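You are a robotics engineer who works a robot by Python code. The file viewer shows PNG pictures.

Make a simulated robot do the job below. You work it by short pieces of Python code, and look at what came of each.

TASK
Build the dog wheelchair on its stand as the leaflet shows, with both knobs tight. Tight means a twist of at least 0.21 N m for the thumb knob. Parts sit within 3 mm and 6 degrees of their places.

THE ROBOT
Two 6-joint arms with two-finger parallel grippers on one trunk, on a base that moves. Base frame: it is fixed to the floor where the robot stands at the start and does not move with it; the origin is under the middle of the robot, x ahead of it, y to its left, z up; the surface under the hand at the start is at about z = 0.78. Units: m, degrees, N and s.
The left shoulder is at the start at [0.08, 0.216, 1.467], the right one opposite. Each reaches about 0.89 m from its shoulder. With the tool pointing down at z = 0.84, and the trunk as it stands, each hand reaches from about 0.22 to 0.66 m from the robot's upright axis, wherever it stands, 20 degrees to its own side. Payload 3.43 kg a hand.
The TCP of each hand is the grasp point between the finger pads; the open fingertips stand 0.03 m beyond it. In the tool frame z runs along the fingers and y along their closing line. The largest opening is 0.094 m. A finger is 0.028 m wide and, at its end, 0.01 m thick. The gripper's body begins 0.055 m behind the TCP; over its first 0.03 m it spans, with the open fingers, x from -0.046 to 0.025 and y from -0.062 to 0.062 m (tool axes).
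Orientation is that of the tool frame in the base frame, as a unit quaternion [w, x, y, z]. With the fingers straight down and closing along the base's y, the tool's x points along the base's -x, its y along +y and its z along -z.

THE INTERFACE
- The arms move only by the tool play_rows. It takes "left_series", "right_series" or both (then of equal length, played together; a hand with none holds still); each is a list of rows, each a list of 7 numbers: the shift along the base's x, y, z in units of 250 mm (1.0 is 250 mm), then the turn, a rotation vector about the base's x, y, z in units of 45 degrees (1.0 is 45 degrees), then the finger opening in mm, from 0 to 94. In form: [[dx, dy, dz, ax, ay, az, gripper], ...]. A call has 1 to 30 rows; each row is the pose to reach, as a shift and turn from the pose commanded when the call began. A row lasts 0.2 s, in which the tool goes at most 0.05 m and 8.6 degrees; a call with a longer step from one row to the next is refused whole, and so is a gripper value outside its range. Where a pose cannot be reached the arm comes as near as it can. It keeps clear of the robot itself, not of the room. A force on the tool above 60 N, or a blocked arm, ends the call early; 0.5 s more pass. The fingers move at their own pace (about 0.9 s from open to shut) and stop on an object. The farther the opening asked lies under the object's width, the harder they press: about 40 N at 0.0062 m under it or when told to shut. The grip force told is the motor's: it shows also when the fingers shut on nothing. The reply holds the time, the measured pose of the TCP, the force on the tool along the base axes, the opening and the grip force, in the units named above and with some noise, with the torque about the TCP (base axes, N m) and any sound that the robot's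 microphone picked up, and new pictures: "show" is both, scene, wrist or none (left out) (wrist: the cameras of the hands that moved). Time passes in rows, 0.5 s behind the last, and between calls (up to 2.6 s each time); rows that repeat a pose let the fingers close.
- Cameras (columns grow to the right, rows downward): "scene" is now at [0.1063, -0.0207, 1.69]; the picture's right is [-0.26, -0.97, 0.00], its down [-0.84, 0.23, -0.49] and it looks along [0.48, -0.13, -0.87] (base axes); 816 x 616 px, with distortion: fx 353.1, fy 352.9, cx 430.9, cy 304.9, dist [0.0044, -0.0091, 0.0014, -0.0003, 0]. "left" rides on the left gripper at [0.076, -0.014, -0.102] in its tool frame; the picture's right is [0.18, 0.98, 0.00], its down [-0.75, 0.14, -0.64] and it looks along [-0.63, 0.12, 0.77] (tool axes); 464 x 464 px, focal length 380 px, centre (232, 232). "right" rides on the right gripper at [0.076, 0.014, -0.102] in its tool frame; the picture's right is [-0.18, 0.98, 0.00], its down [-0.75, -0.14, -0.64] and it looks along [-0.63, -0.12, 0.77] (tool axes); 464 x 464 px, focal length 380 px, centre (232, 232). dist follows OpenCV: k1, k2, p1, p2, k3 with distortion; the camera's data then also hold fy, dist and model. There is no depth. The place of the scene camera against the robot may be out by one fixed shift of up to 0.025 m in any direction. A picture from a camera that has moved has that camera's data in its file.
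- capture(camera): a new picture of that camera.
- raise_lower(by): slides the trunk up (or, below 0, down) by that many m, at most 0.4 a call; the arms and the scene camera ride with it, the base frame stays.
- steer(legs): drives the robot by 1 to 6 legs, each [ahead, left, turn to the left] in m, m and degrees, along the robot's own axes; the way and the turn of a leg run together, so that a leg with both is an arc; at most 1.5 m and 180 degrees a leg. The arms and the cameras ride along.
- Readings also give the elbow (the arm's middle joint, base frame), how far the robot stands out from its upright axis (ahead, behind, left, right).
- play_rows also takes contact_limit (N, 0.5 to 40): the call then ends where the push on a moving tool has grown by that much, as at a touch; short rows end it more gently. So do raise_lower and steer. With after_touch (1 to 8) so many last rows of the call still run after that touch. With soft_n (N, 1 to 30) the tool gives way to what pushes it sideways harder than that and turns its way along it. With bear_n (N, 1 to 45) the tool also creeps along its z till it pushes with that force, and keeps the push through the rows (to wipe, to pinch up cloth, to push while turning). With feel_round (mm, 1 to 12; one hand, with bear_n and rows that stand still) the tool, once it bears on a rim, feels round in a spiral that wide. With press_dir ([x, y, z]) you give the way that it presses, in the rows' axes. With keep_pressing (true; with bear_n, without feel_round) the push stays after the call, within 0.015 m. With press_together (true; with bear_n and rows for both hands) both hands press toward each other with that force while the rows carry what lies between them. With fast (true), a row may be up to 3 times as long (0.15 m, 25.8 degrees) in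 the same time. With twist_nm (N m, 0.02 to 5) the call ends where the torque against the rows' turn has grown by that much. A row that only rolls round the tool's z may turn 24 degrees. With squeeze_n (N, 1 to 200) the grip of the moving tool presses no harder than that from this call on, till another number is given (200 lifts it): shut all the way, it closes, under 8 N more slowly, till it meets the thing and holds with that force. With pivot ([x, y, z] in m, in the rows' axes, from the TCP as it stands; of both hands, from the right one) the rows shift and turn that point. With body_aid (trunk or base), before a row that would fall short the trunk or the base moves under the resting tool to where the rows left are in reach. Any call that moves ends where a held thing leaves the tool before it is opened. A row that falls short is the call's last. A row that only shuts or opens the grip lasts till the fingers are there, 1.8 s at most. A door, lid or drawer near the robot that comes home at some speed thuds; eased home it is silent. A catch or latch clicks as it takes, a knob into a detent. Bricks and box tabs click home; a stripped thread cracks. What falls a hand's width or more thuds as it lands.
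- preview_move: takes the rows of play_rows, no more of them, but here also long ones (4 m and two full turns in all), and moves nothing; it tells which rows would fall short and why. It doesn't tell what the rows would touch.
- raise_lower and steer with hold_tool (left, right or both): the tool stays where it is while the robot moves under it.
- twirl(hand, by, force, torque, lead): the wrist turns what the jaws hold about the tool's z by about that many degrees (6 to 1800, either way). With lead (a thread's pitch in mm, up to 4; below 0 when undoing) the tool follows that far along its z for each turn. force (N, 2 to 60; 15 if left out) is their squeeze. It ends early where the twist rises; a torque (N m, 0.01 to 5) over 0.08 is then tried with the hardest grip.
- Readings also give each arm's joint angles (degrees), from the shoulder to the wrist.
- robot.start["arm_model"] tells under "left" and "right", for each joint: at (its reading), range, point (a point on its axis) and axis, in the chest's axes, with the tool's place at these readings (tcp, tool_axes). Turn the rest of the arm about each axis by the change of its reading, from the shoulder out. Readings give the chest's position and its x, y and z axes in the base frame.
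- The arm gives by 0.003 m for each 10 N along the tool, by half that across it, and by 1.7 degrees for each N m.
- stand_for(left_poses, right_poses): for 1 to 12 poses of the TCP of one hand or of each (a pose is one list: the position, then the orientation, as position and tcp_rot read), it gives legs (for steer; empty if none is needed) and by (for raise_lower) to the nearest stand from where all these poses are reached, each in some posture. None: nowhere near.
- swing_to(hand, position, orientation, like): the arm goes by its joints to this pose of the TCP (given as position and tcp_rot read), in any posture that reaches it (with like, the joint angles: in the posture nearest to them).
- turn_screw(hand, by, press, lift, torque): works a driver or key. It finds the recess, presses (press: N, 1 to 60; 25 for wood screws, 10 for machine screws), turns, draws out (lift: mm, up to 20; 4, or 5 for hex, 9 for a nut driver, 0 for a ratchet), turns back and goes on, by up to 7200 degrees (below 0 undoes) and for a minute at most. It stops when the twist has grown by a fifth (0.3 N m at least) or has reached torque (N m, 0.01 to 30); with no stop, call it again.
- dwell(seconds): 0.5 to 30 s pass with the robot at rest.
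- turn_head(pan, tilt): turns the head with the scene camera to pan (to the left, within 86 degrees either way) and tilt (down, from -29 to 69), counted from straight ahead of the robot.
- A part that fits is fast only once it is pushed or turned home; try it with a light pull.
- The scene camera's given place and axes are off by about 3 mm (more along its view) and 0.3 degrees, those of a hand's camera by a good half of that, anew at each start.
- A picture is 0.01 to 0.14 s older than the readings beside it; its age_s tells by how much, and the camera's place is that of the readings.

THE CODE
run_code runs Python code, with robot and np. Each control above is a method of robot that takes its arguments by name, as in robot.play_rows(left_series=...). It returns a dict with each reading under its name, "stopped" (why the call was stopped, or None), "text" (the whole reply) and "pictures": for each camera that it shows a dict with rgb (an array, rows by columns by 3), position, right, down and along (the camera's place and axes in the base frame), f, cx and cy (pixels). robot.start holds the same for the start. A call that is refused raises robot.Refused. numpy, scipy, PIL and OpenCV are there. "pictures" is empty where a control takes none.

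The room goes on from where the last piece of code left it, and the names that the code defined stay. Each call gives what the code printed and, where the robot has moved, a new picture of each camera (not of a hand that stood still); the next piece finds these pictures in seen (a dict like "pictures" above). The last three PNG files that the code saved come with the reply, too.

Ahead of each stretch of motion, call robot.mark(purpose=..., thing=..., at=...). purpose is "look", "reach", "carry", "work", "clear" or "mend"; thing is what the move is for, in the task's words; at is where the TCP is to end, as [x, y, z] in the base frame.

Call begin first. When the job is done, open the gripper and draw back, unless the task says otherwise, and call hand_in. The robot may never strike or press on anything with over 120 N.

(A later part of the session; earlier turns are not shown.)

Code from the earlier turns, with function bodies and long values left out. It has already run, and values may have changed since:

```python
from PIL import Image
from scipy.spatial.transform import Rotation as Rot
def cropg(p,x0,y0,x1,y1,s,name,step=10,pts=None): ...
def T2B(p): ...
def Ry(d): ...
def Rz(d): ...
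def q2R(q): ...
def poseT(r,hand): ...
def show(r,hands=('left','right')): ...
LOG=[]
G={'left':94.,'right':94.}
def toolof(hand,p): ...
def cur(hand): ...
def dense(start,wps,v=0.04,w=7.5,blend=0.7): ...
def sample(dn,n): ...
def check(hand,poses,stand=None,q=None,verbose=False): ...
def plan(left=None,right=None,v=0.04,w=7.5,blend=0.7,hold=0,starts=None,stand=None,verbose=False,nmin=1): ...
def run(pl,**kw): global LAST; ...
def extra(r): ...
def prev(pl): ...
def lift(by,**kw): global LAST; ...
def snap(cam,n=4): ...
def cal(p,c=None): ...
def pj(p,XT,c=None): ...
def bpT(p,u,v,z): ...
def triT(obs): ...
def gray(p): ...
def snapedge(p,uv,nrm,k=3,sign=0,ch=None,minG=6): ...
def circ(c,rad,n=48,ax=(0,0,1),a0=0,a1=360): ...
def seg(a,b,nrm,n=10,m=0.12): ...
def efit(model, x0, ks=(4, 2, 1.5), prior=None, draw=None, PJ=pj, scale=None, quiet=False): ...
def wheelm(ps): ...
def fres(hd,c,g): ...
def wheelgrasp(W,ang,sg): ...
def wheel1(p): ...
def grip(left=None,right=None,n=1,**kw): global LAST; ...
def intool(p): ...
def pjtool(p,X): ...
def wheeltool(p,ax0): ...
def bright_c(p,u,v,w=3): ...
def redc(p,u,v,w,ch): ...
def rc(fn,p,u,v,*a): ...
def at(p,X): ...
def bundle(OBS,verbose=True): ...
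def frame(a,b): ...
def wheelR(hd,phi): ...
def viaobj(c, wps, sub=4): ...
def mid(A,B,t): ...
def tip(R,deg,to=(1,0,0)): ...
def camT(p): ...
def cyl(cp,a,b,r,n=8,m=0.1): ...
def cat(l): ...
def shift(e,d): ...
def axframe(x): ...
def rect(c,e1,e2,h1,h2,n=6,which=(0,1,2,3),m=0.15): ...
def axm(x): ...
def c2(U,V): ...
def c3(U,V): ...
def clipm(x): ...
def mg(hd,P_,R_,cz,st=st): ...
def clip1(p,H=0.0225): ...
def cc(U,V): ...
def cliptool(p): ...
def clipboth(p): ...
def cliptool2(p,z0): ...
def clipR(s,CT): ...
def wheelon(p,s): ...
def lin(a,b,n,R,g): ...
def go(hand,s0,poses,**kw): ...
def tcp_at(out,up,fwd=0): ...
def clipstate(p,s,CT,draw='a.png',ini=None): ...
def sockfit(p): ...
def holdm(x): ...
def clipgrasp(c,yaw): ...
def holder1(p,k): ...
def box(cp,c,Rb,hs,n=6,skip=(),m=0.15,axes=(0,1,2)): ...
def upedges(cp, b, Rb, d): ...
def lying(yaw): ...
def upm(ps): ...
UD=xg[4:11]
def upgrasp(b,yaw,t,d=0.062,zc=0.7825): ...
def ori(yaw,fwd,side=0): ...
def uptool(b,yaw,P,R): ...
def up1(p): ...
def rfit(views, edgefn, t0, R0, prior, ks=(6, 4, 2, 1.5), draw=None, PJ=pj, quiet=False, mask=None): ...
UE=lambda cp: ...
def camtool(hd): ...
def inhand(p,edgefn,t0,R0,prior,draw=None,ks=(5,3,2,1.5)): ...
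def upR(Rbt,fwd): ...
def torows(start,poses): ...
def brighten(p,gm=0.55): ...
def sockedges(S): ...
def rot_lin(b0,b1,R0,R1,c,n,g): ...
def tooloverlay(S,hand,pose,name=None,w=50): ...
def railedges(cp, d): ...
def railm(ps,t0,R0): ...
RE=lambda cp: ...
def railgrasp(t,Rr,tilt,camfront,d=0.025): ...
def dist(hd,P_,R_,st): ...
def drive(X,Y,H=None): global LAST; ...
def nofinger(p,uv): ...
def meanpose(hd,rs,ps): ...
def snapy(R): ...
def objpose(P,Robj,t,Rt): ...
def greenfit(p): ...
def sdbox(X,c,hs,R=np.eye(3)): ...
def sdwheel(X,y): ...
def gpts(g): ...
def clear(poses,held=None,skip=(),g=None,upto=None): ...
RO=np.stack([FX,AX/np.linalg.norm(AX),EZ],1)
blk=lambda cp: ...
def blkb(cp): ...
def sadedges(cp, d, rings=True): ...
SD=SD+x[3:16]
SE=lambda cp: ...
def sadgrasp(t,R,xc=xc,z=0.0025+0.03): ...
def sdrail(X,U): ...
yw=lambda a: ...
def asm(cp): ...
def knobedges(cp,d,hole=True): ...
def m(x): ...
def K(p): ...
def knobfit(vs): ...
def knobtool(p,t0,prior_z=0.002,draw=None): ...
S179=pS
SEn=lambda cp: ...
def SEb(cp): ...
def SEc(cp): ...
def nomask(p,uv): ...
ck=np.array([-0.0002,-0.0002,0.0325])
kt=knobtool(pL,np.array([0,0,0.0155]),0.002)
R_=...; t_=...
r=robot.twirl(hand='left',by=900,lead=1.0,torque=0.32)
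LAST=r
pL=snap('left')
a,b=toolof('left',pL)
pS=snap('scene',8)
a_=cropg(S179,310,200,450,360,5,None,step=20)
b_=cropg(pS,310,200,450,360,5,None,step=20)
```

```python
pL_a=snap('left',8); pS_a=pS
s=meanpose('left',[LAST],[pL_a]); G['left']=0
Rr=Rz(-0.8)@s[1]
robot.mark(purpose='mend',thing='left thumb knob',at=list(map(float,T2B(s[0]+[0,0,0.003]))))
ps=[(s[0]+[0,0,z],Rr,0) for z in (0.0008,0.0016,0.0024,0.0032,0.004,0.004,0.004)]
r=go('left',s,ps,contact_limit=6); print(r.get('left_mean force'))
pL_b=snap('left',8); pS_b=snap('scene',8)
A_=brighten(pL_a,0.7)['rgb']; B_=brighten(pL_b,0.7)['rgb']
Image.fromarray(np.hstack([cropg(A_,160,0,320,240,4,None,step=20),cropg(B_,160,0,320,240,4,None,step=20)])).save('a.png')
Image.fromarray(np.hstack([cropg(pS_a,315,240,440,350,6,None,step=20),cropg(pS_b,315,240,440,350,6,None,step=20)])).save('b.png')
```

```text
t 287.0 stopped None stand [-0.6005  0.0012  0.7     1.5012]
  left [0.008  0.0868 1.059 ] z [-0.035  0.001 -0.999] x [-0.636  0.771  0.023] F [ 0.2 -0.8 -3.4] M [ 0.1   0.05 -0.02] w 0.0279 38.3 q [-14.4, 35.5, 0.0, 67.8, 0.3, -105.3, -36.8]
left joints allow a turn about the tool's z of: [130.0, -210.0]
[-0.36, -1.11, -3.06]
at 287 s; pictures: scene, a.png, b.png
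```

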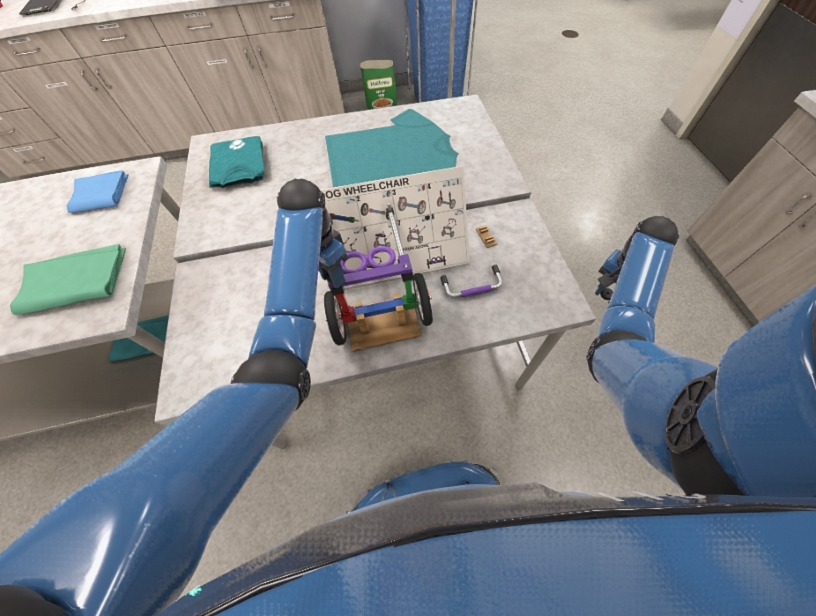

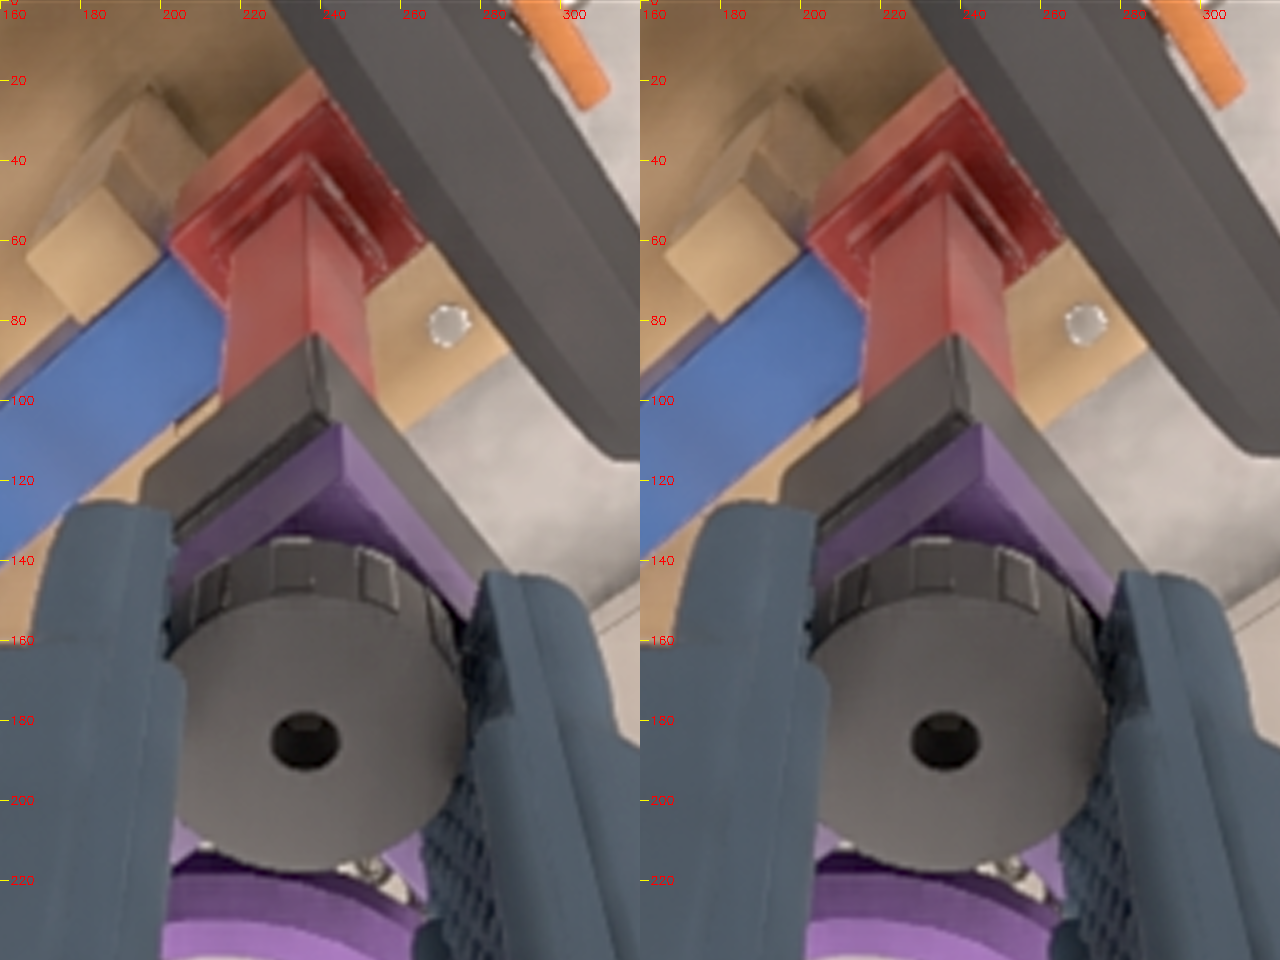

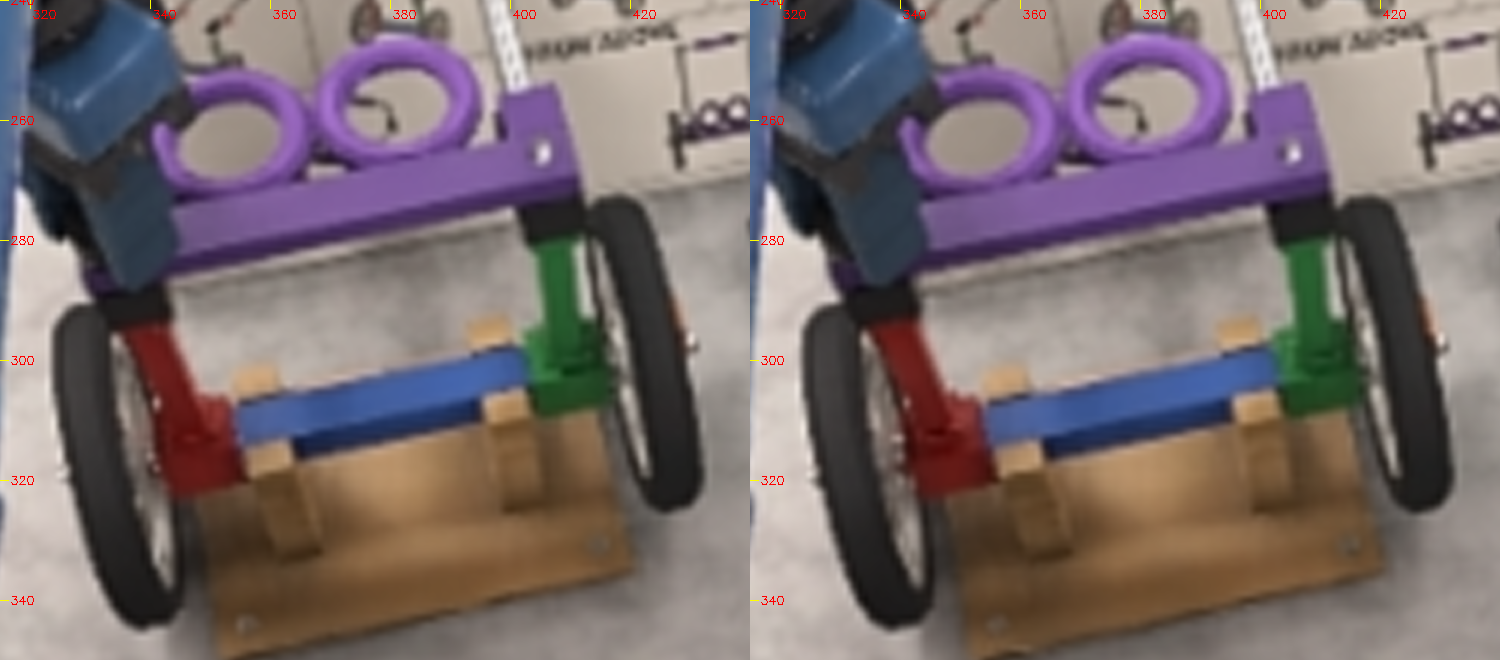

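```python
df=np.clip(128+3*(pS_b['rgb'].astype(float)-pS_a['rgb']),0,255).astype(np.uint8)
Image.fromarray(np.hstack([cropg(brighten(pS_a,0.7),318,275,368,350,10,None),cropg(brighten(pS_b,0.7),318,275,368,350,10,None),cropg(df,318,275,368,350,10,None)])).save('a.png')
cropg(df,315,205,445,355,7,'b.png')
df2=np.clip(128+3*(pL_b['rgb'].astype(float)-pL_a['rgb']),0,255).astype(np.uint8)
Image.fromarray(np.hstack([cropg(brighten(pL_a,0.6),195,10,275,90,7,None),cropg(brighten(pL_b,0.6),195,10,275,90,7,None),cropg(df2,195,10,275,90,7,None)])).save('c.png')
```

```text
at 287 s; pictures: a.png, b.png, c.png
```

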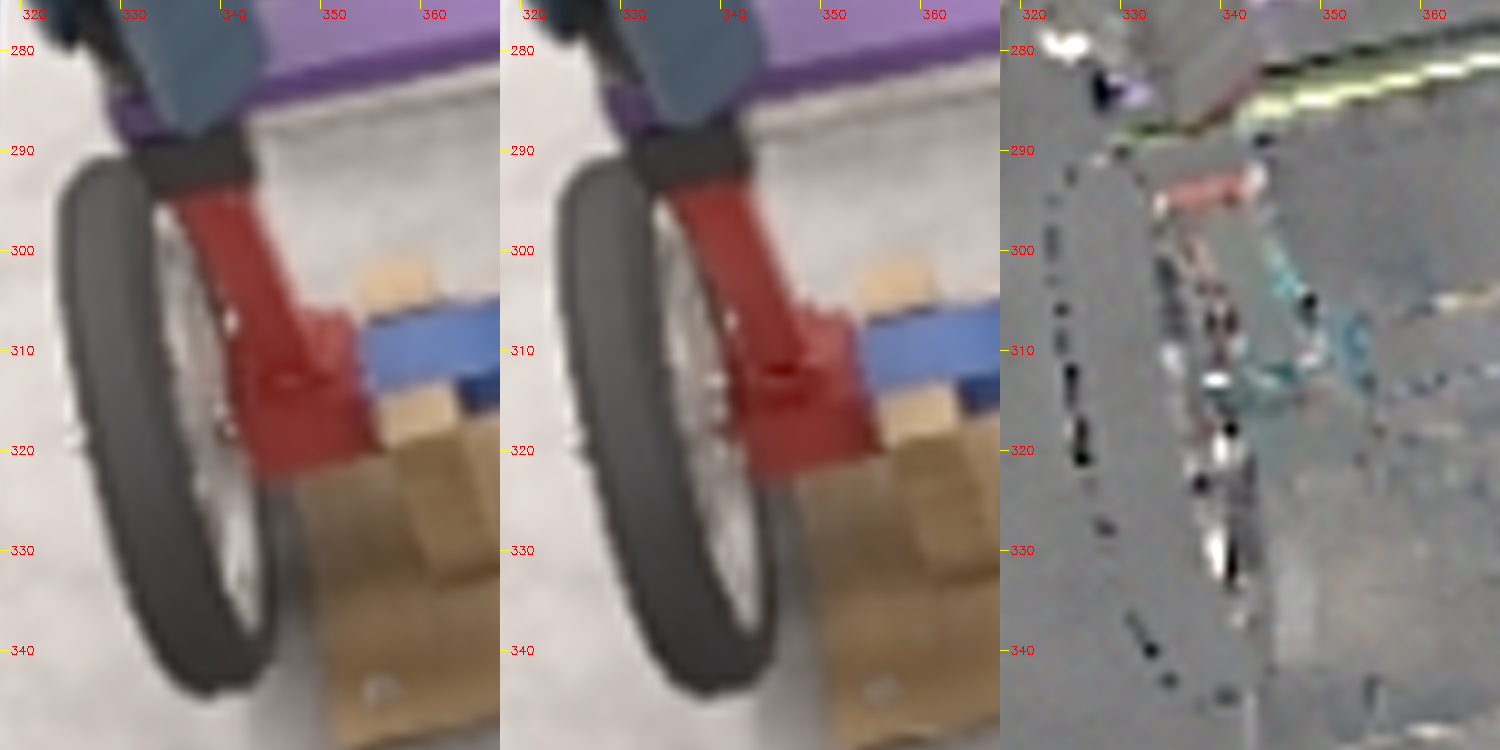

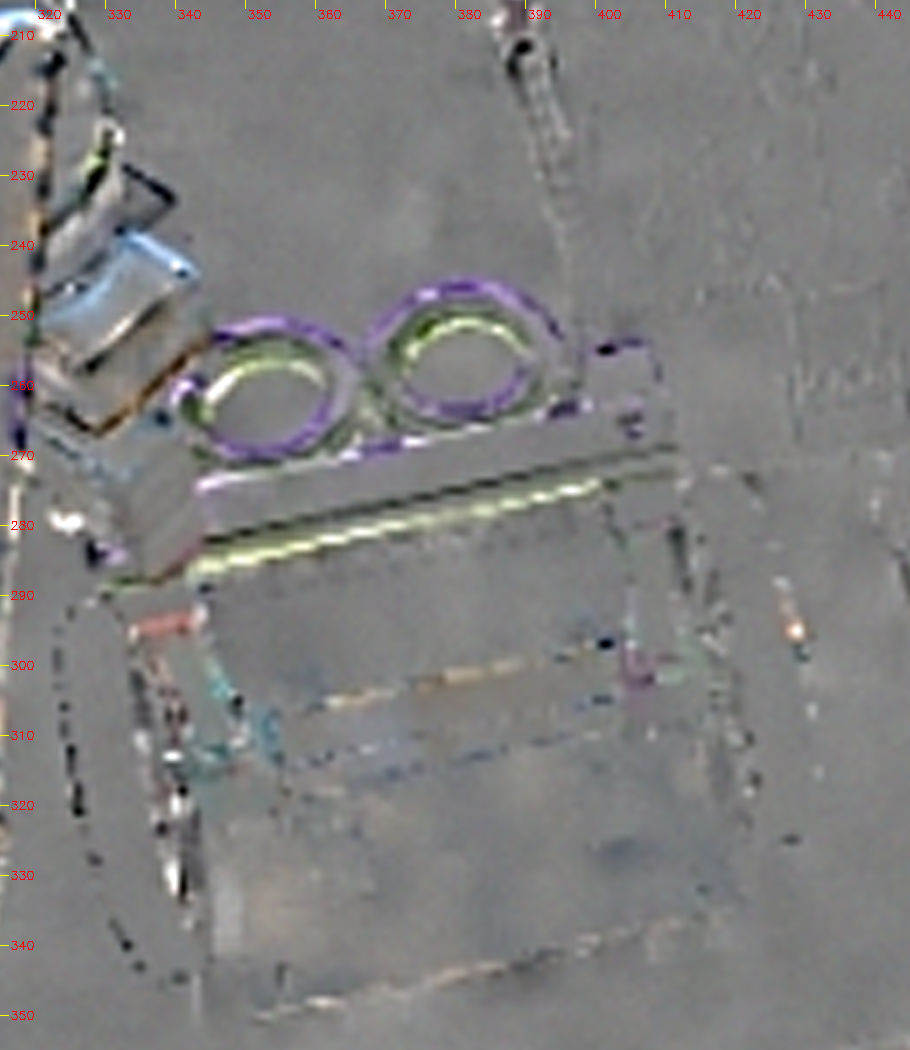

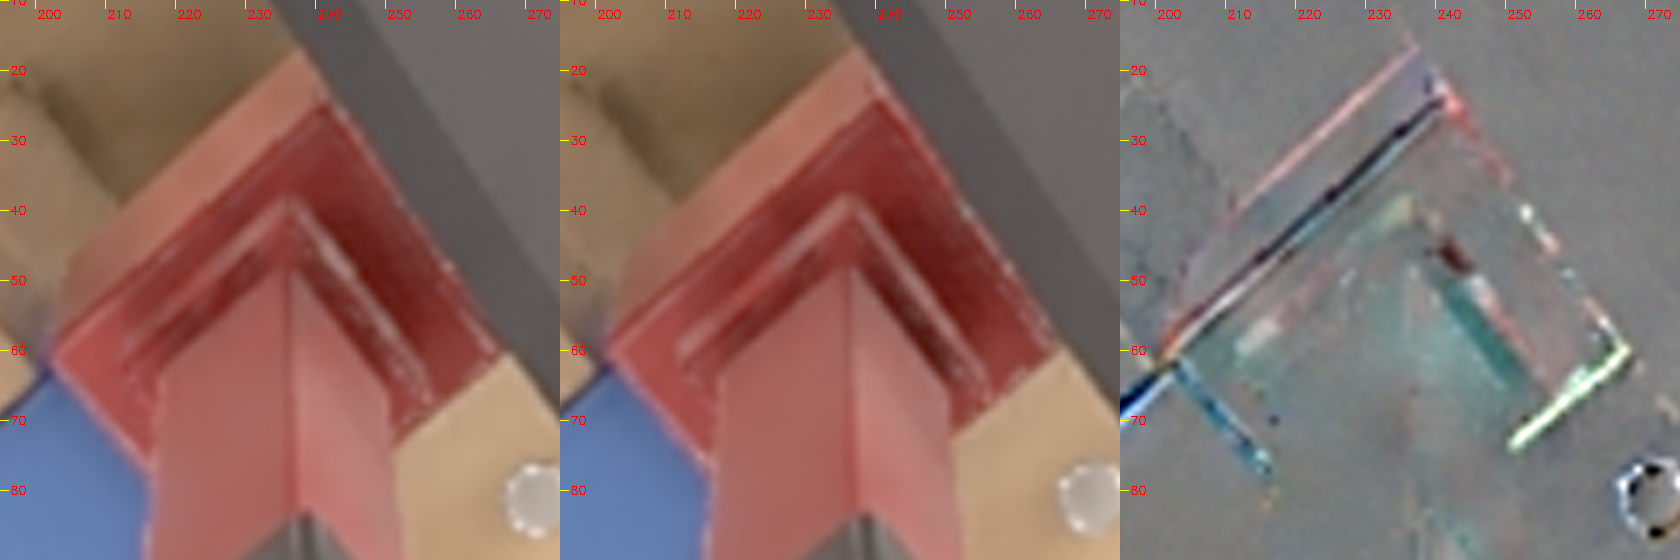

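```python
s=meanpose('left',[LAST],[pL_b])
robot.mark(purpose='mend',thing='red upright',at=list(map(float,T2B(s[0]-[0,0,0.003]))))
ps=[(s[0]+[-0.0001*i/2,0,-0.001*i],s[1],0) for i in range(1,9)]+[(s[0]+[-0.0004,0,-0.008],s[1],0)]*2
r=go('left',s,ps,contact_limit=16); print(r.get('left_mean force'))
pL=snap('left'); pS=snap('scene')
```

```text
t 289.2 stopped None stand [-0.6005  0.0012  0.7     1.5006]
  left [0.007  0.0871 1.0572] z [-0.031  0.    -1.   ] x [-0.635  0.772  0.02 ] F [-0.1  1.6  6.2] M [ 0.   -0.01 -0.08] w 0.0279 37.0 q [-14.4, 35.3, 0.0, 67.7, 0.4, -104.7, -37.0]
left joints allow a turn about the tool's z of: [130.0, -210.0]
[0.35, 0.68, 6.29]
at 289 s; pictures: scene
```

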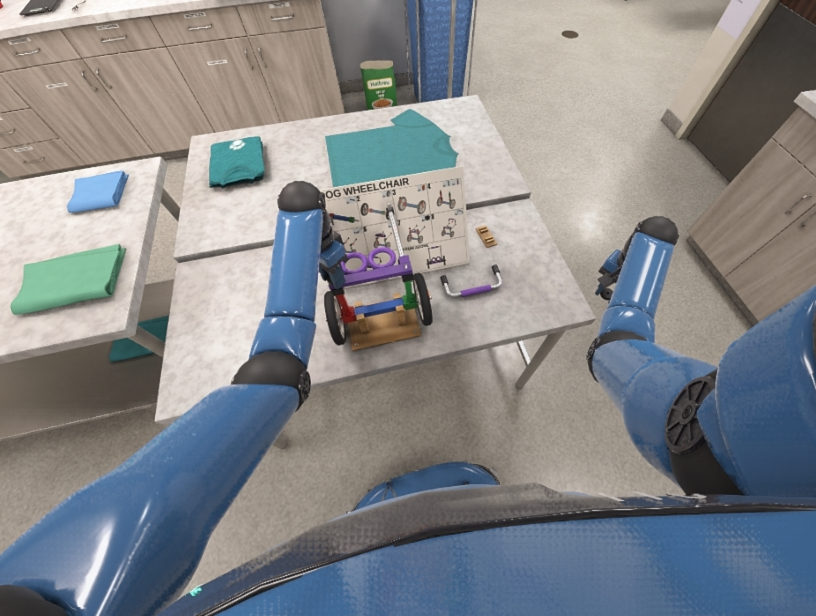

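```python
s=meanpose('left',[LAST],[pL])
ps=[(s[0]+[0,0,-0.001*i],s[1],0) for i in range(1,6)]+[(s[0]+[0,0,-0.005],s[1],0)]*2
r=go('left',s,ps,contact_limit=14); print(r.get('left_mean force'))
pL=snap('left',8); pS=snap('scene',8)
df=np.clip(128+3*(pS['rgb'].astype(float)-pS_a['rgb']),0,255).astype(np.uint8)
cropg(df,315,205,445,355,7,'b.png')
```

```text
t 290.8 stopped None stand [-0.6005  0.0012  0.7     1.4997]
  left [0.0075 0.0869 1.0571] z [-0.031  0.    -1.   ] x [-0.635  0.772  0.02 ] F [-0.9  2.6 15.5] M [ 0.04  0.22 -0.06] w 0.0279 37.8 q [-14.3, 35.7, 0.0, 66.8, 0.4, -104.3, -37.1]
left joints allow a turn about the tool's z of: [130.0, -210.0]
[-0.58, 2.0, 15.74]
at 291 s; pictures: scene, b.png
```

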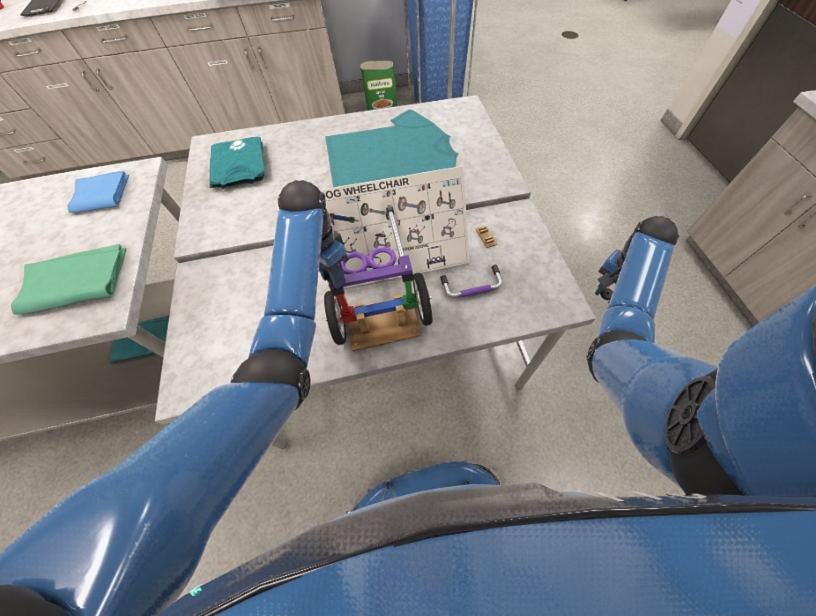

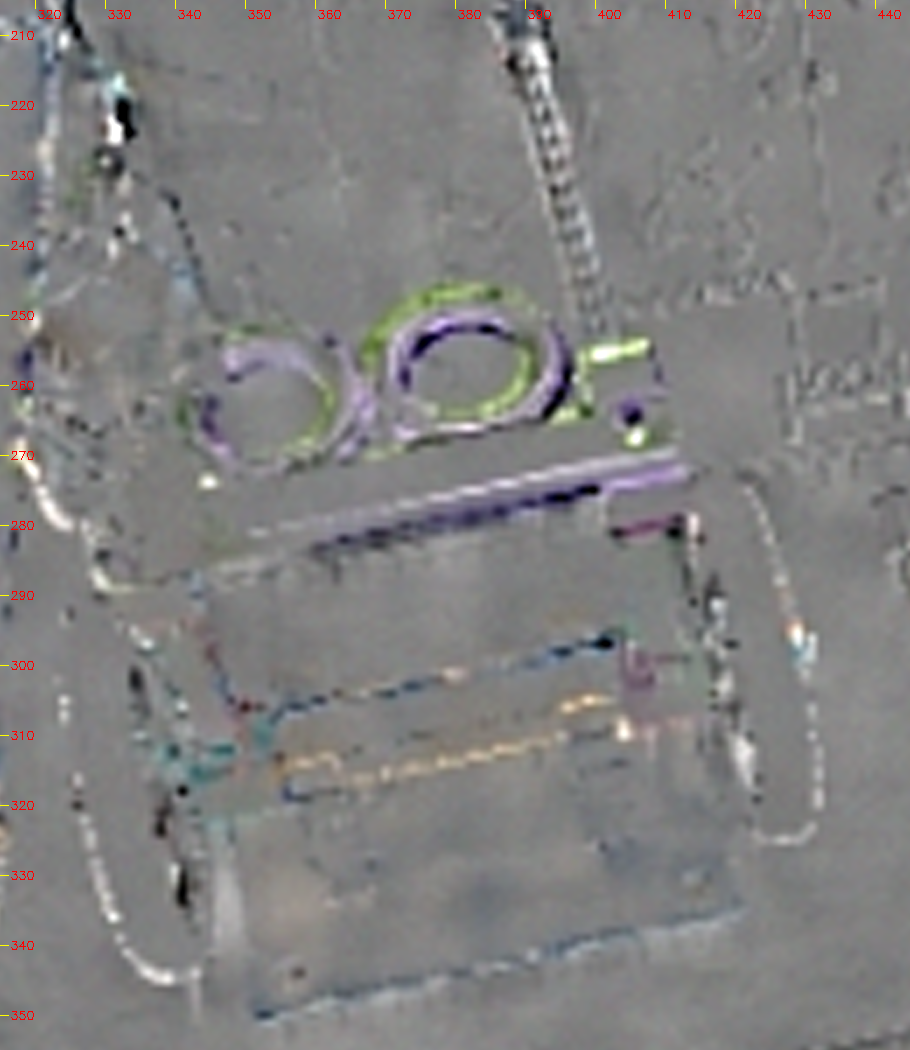

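```python
Image.fromarray(np.hstack([cropg(brighten(p,0.6),195,10,275,90,7,None) for p in (pL_a,pL_b,pL)])).save('a.png')
Image.fromarray(np.hstack([cropg(brighten(p,0.7),330,285,366,330,12,None,step=5) for p in (S179,pS_a,pS_b,pS)])).save('b.png')
Image.fromarray(np.hstack([cropg(brighten(p,0.7),390,250,426,315,12,None,step=5) for p in (S179,pS_a,pS_b,pS)])).save('c.png')
print(UD)
```

```text
[0.0077 0.0107 0.0293 0.1213 0.009  0.1564 0.182 ]
at 291 s; pictures: a.png, b.png, c.png
```

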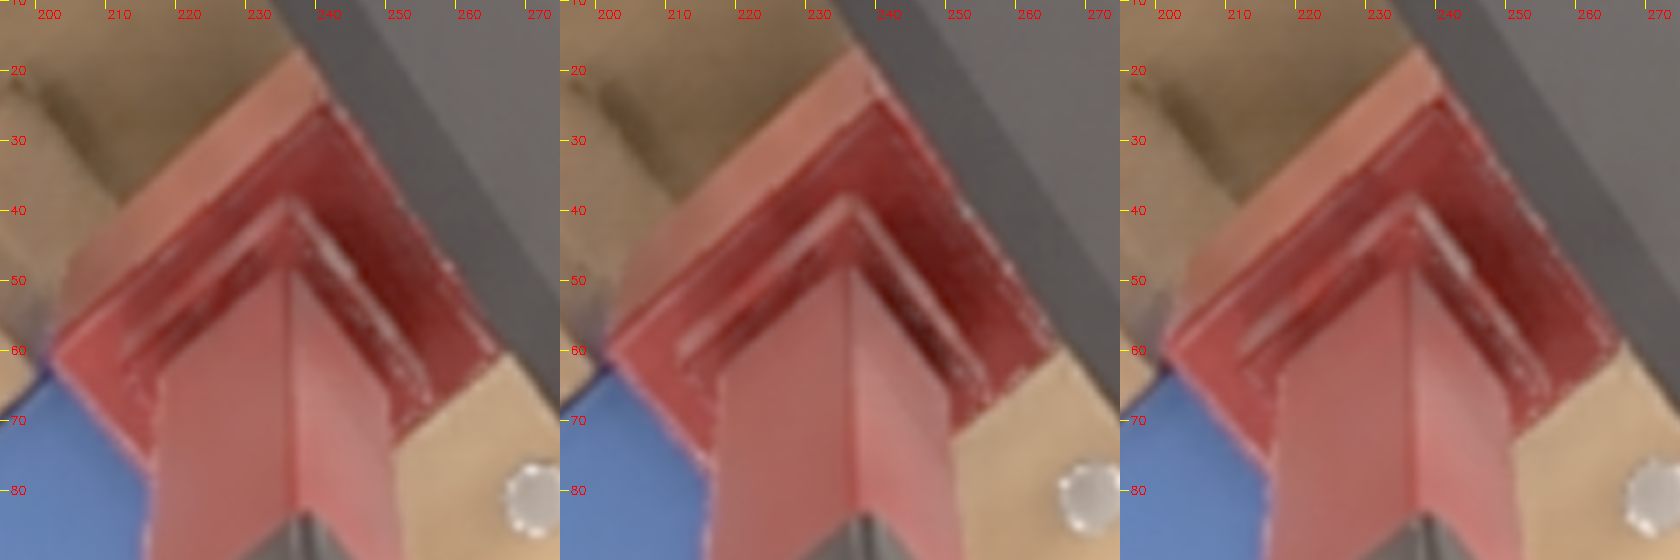

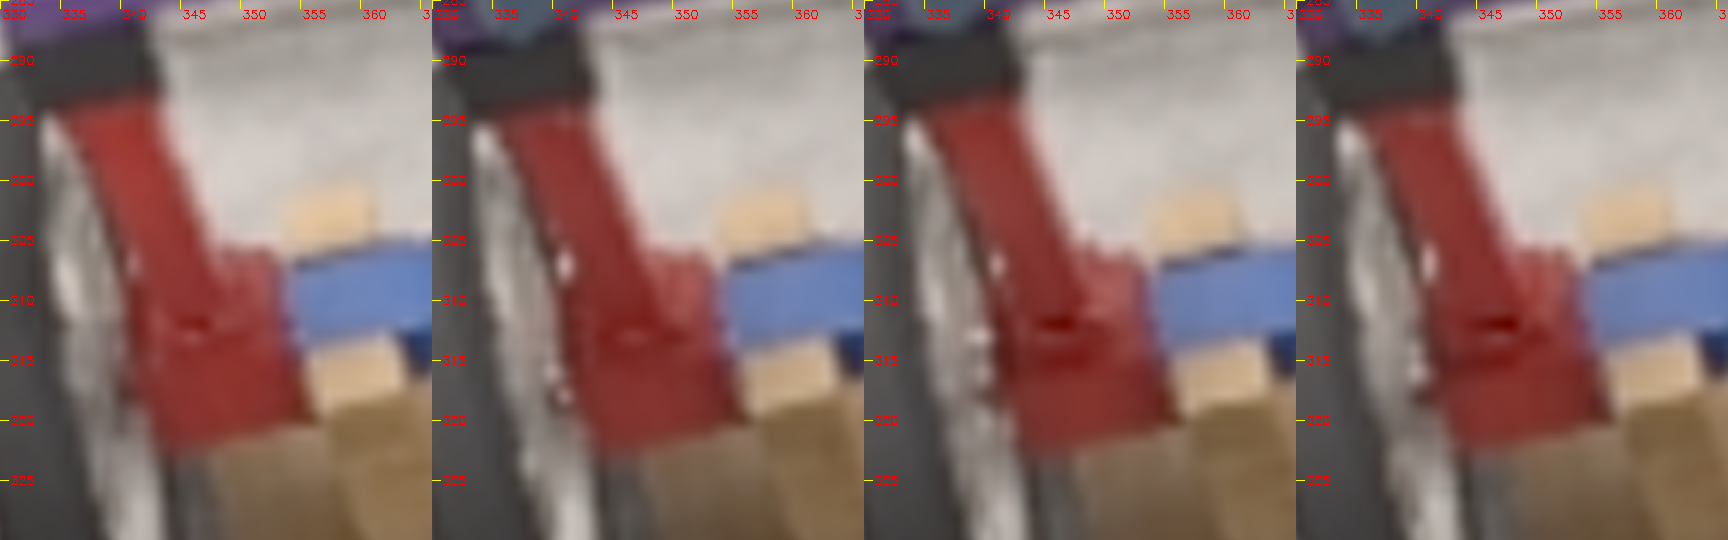

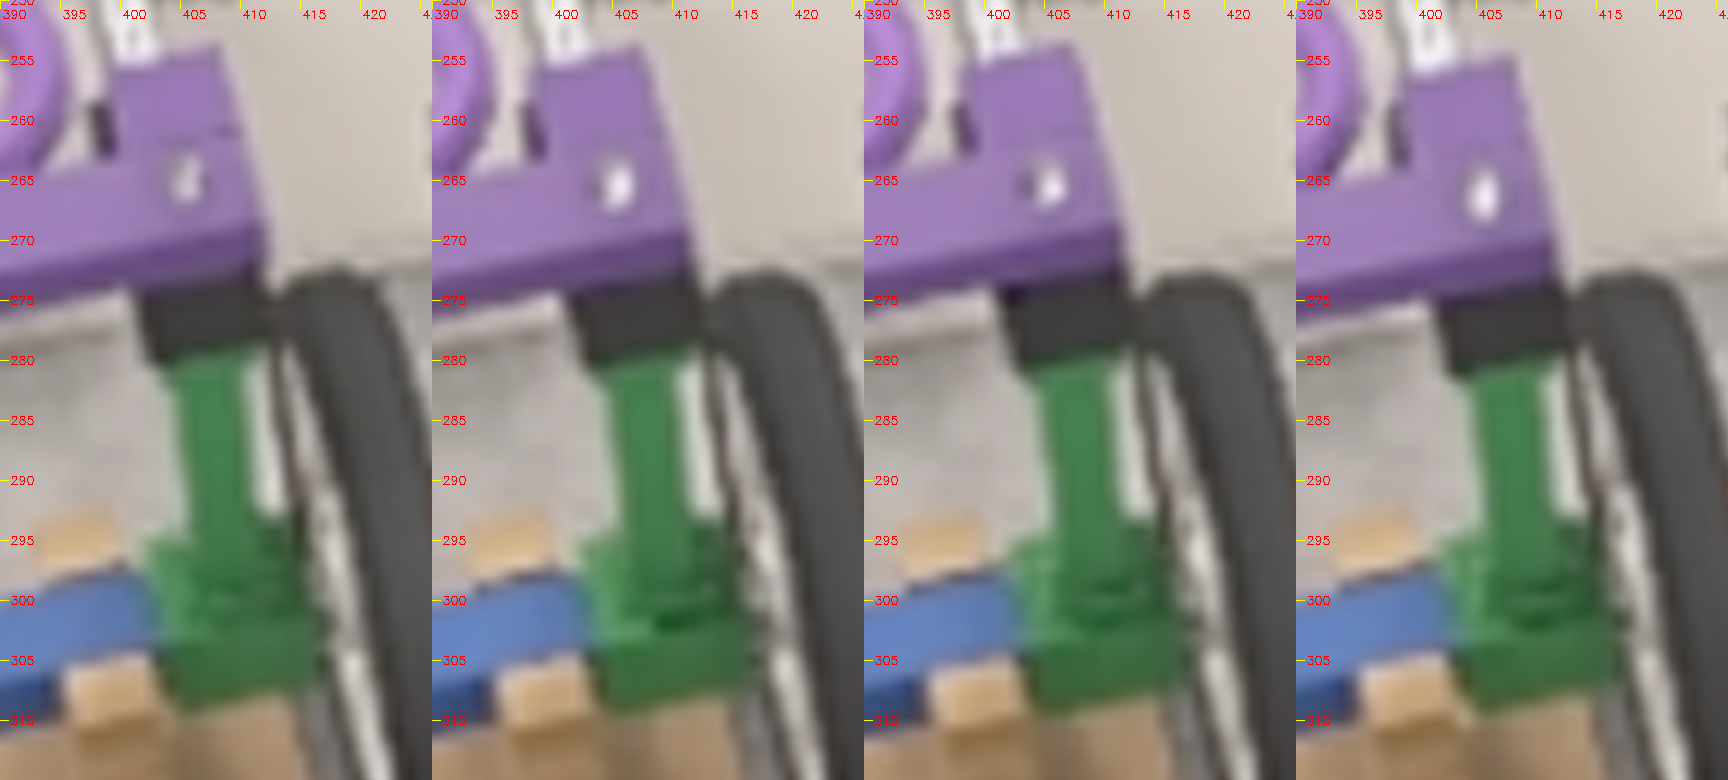

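```python
s=meanpose('left',[LAST],[pL]); piv=np.array([0.0027,0.0867,0.87]); c=s[1].T@(piv-s[0])
R1_=Ry(-1.2)@Rz(0.4)@s[1]
ps=rot_lin(piv,piv+[0,0.0005,0.002],s[1],R1_,c,4,0); ps+=[ps[-1]]*2
print(ps[-1][0]-s[0])
r=go('left',s,ps); print(r.get('left_mean force'))
pL=snap('left',8); pS=snap('scene',8)
```

```text
[-0.0039  0.0005  0.0021]
t 292.1 stopped None stand [-0.6005  0.0012  0.7     1.5016]
  left [0.0053 0.0864 1.0568] z [-0.011 -0.001 -1.   ] x [-0.638  0.77   0.006] F [ 0.1  1.5 13.1] M [0.04 0.18 0.03] w 0.0279 37.5 q [-14.4, 34.1, 0.0, 69.5, 0.3, -104.4, -36.7]
left joints allow a turn about the tool's z of: [130.0, -200.0]
[0.14, 1.18, 12.82]
at 292 s; pictures: scene, left
```

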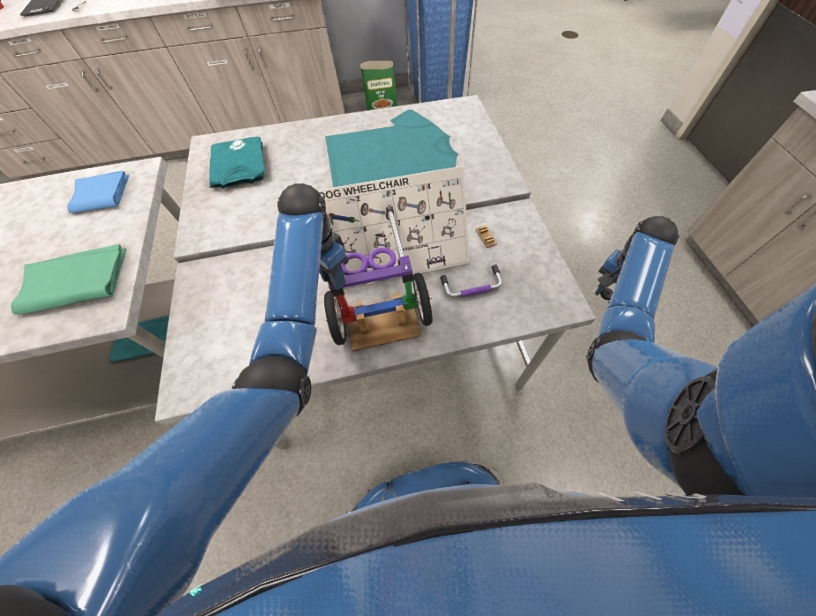

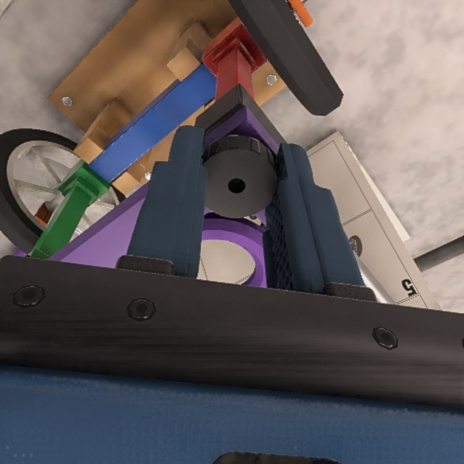

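```python
s=meanpose('left',[LAST],[pL]); pL_c=pL
def twist(hand,s,step,n,nm,g=0,**kw):
    ax=s[1][:,2]
    ps=[(s[0],Rot.from_rotvec(ax*np.radians(step*i)).as_matrix()@s[1],g) for i in range(1,n+1)]
    return go(hand,s,ps,twist_nm=nm,**kw)
robot.mark(purpose='work',thing='left thumb knob',at=list(map(float,T2B(s[0]))))
r=twist('left',s,0.4,25,0.24)
pL=snap('left',8)
Image.fromarray(np.hstack([cropg(brighten(p,0.6),180,70,300,230,5,None,step=20) for p in (pL_c,pL)])).save('a.png')
```

```text
t 301.0 stopped None stand [-0.6005  0.0012  0.7     1.5017]
  left [0.0051 0.0865 1.0568] z [-0.011 -0.002 -1.   ] x [-0.5    0.866  0.004] F [ 0.8 -0.1 11.2] M [0.09 0.11 0.21] w 0.0279 37.5 q [-14.4, 34.0, 0.0, 69.8, 0.3, -104.4, -46.3]
left joints allow a turn about the tool's z of: [120.0, -210.0]
at 301 s; pictures: scene, left, a.png
```

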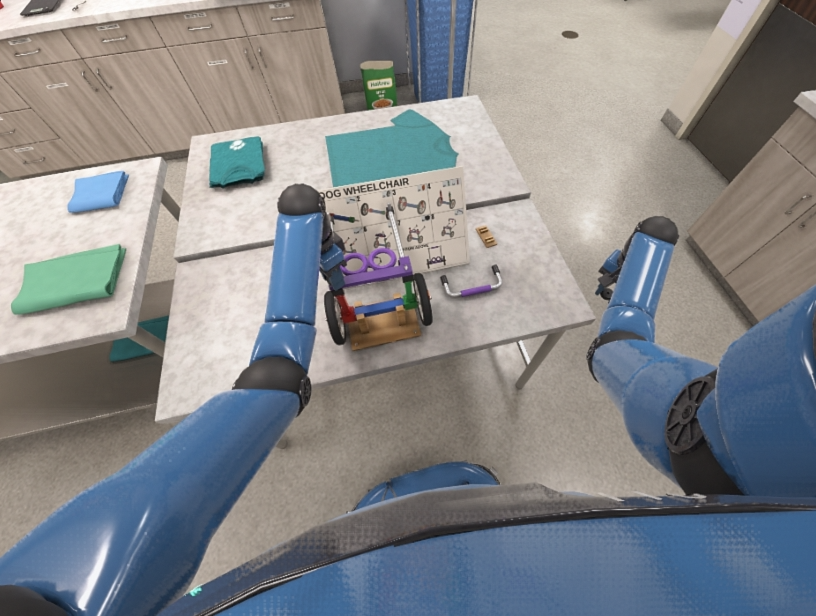

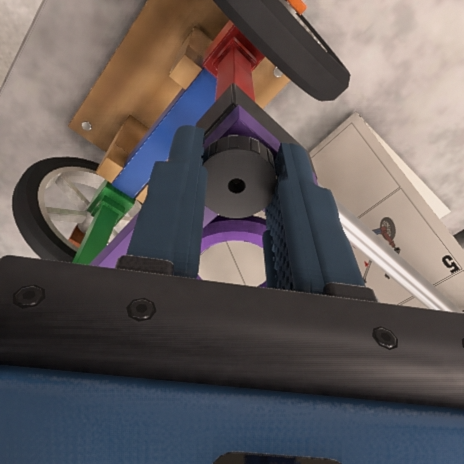

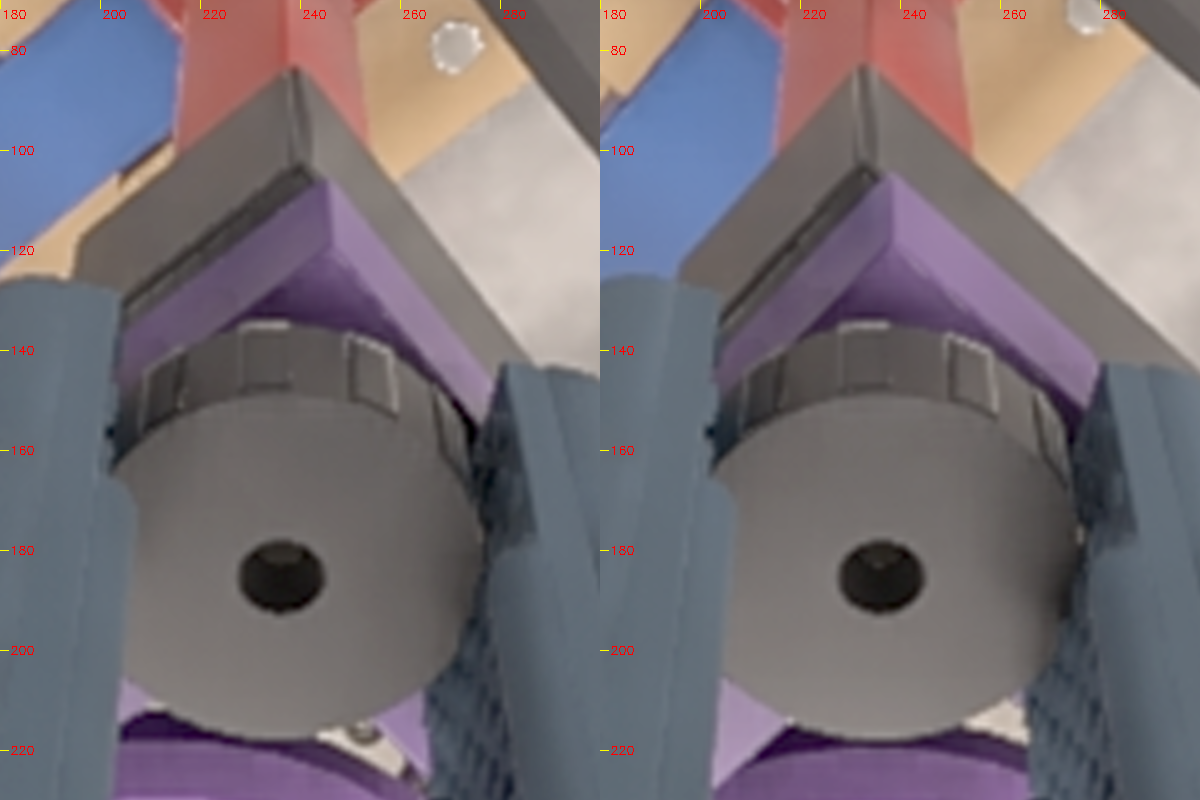

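```python
s=meanpose('left',[LAST],[pL]); pL_c=pL
r=twist('left',s,1.0,15,0.09)
print(np.degrees(np.arctan2(*poseT(r,'left')[1][1::-1,0])))
pL=snap('left',8)
```

```text
t 305.0 stopped None stand [-0.6005  0.0012  0.7     1.5016]
  left [0.005  0.0863 1.0567] z [-0.007 -0.001 -1.   ] x [-0.259  0.966  0.001] F [ 0.9 -0.  12.3] M [0.   0.14 0.17] w 0.0279 38.3 q [-14.5, 33.9, 0.0, 70.0, 0.2, -104.3, -61.2]
left joints allow a turn about the tool's z of: [110.0, -230.0]
104.98546747501057
at 305 s; pictures: scene, left
```

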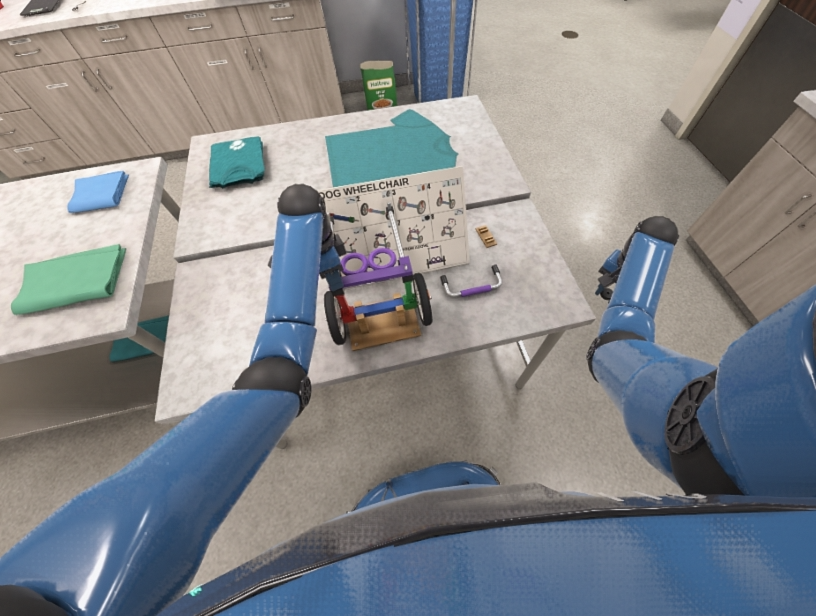

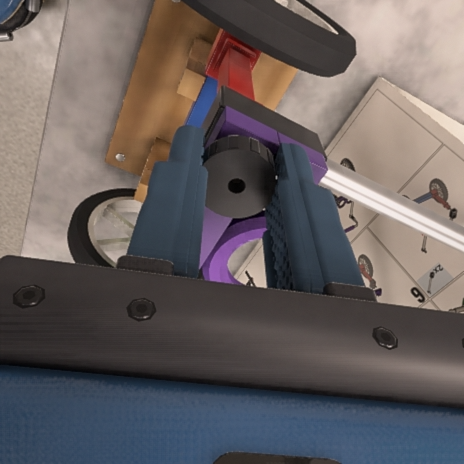

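```python
s=meanpose('left',[LAST],[pL]); pL_d=pL
r=twist('left',s,3.0,30,0.13)
print(np.degrees(np.arctan2(*poseT(r,'left')[1][1::-1,0])))
pL=snap('left',8)
Image.fromarray(np.hstack([cropg(brighten(p,0.6),180,100,300,230,4.5,None,step=20) for p in (pL_c,pL_d,pL)])).save('a.png')
```

```text
t 307.1 stopped stopped in row 5 (left hand): the torque grew by the amount asked; the commanded pose is now the measured one stand [-0.6005  0.0012  0.7     1.5006]
  left [0.0042 0.0863 1.0568] z [-0.01  -0.001 -1.   ] x [-0.074  0.997  0.   ] F [-1.   0.7  2.1] M [ 0.03  0.19 -0.13] w 0.0279 37.5 q [-14.5, 34.0, 0.0, 70.0, 0.2, -104.7, -72.2]
left joints allow a turn about the tool's z of: [100.0, -240.0] | stopped in row 5 (left hand): the torque grew by the amount asked; the commanded pose is now the measured one
94.23979529168804
at 307 s; pictures: scene, left, a.png
```

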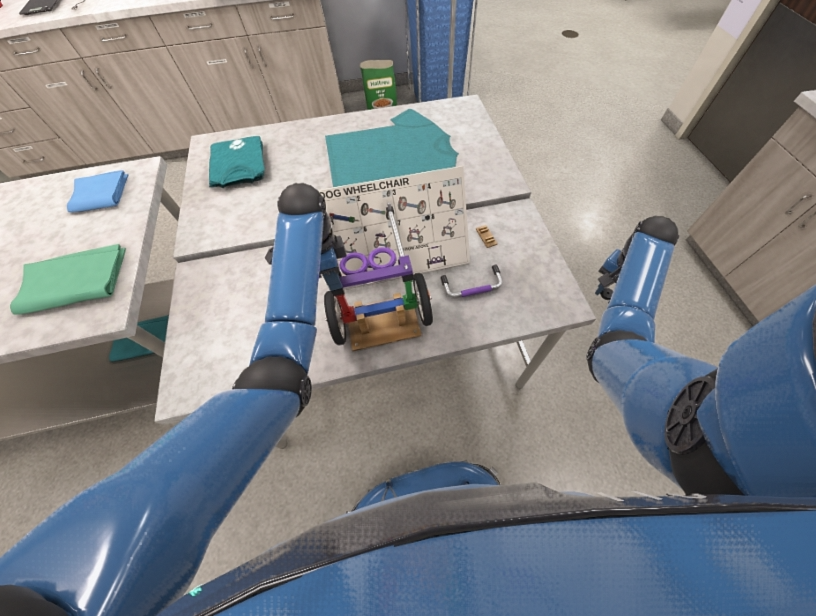

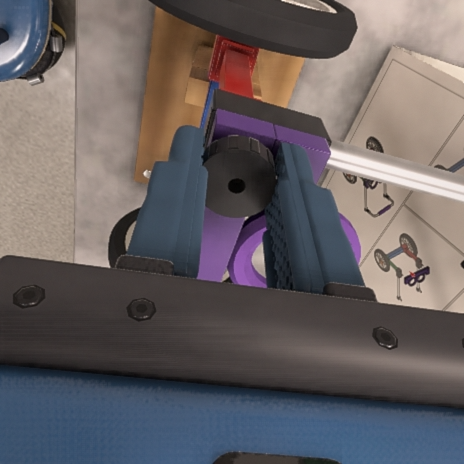

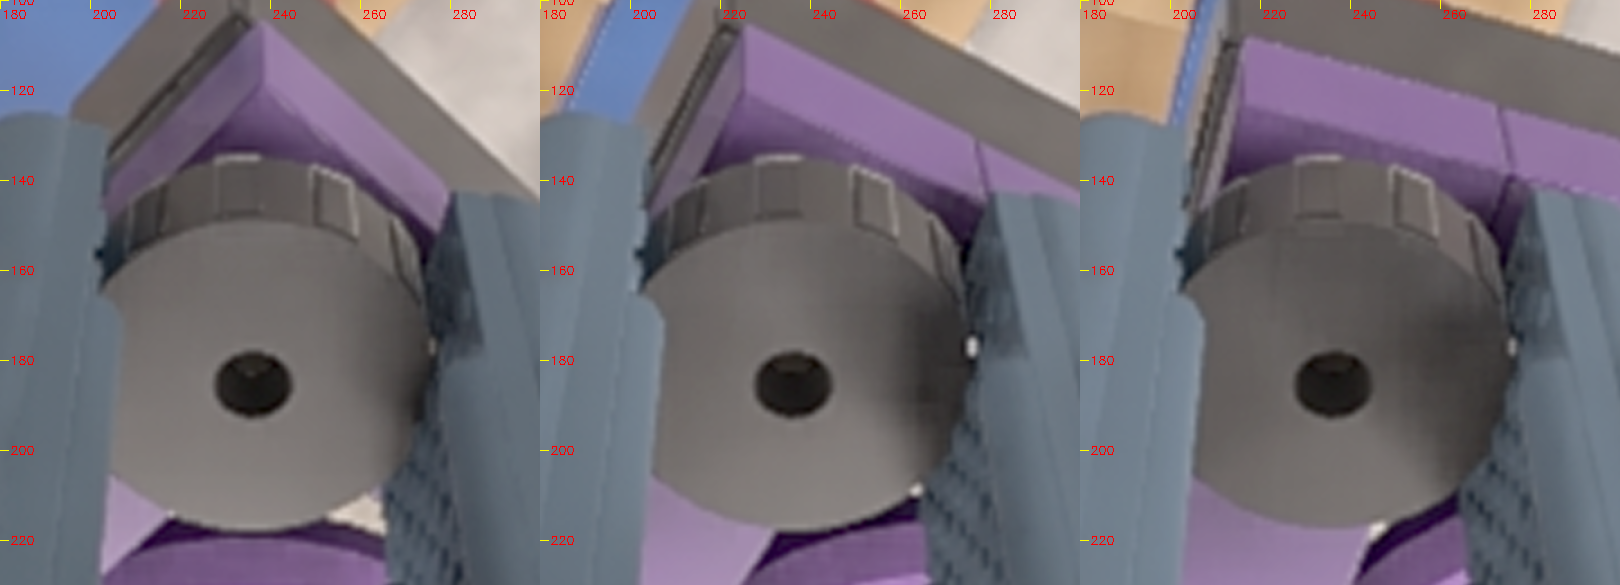

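```python
s=meanpose('left',[LAST],[pL]); pL_c=pL
r=twist('left',s,1.2,11,0.55)
print(np.degrees(np.arctan2(*poseT(r,'left')[1][1::-1,0])))
pL=snap('left',8)
```

```text
t 309.9 stopped None stand [-0.6005  0.0012  0.7     1.5007]
  left [0.0041 0.0864 1.0567] z [-0.011 -0.001 -1.   ] x [ 0.146  0.989 -0.003] F [ 1.1 -0.2  0.7] M [0.01 0.09 0.31] w 0.0279 38.3 q [-14.5, 33.9, 0.0, 70.1, 0.2, -104.6, -84.6]
left joints allow a turn about the tool's z of: [80.0, -250.0]
81.58308404559186
at 310 s; pictures: scene, left
```

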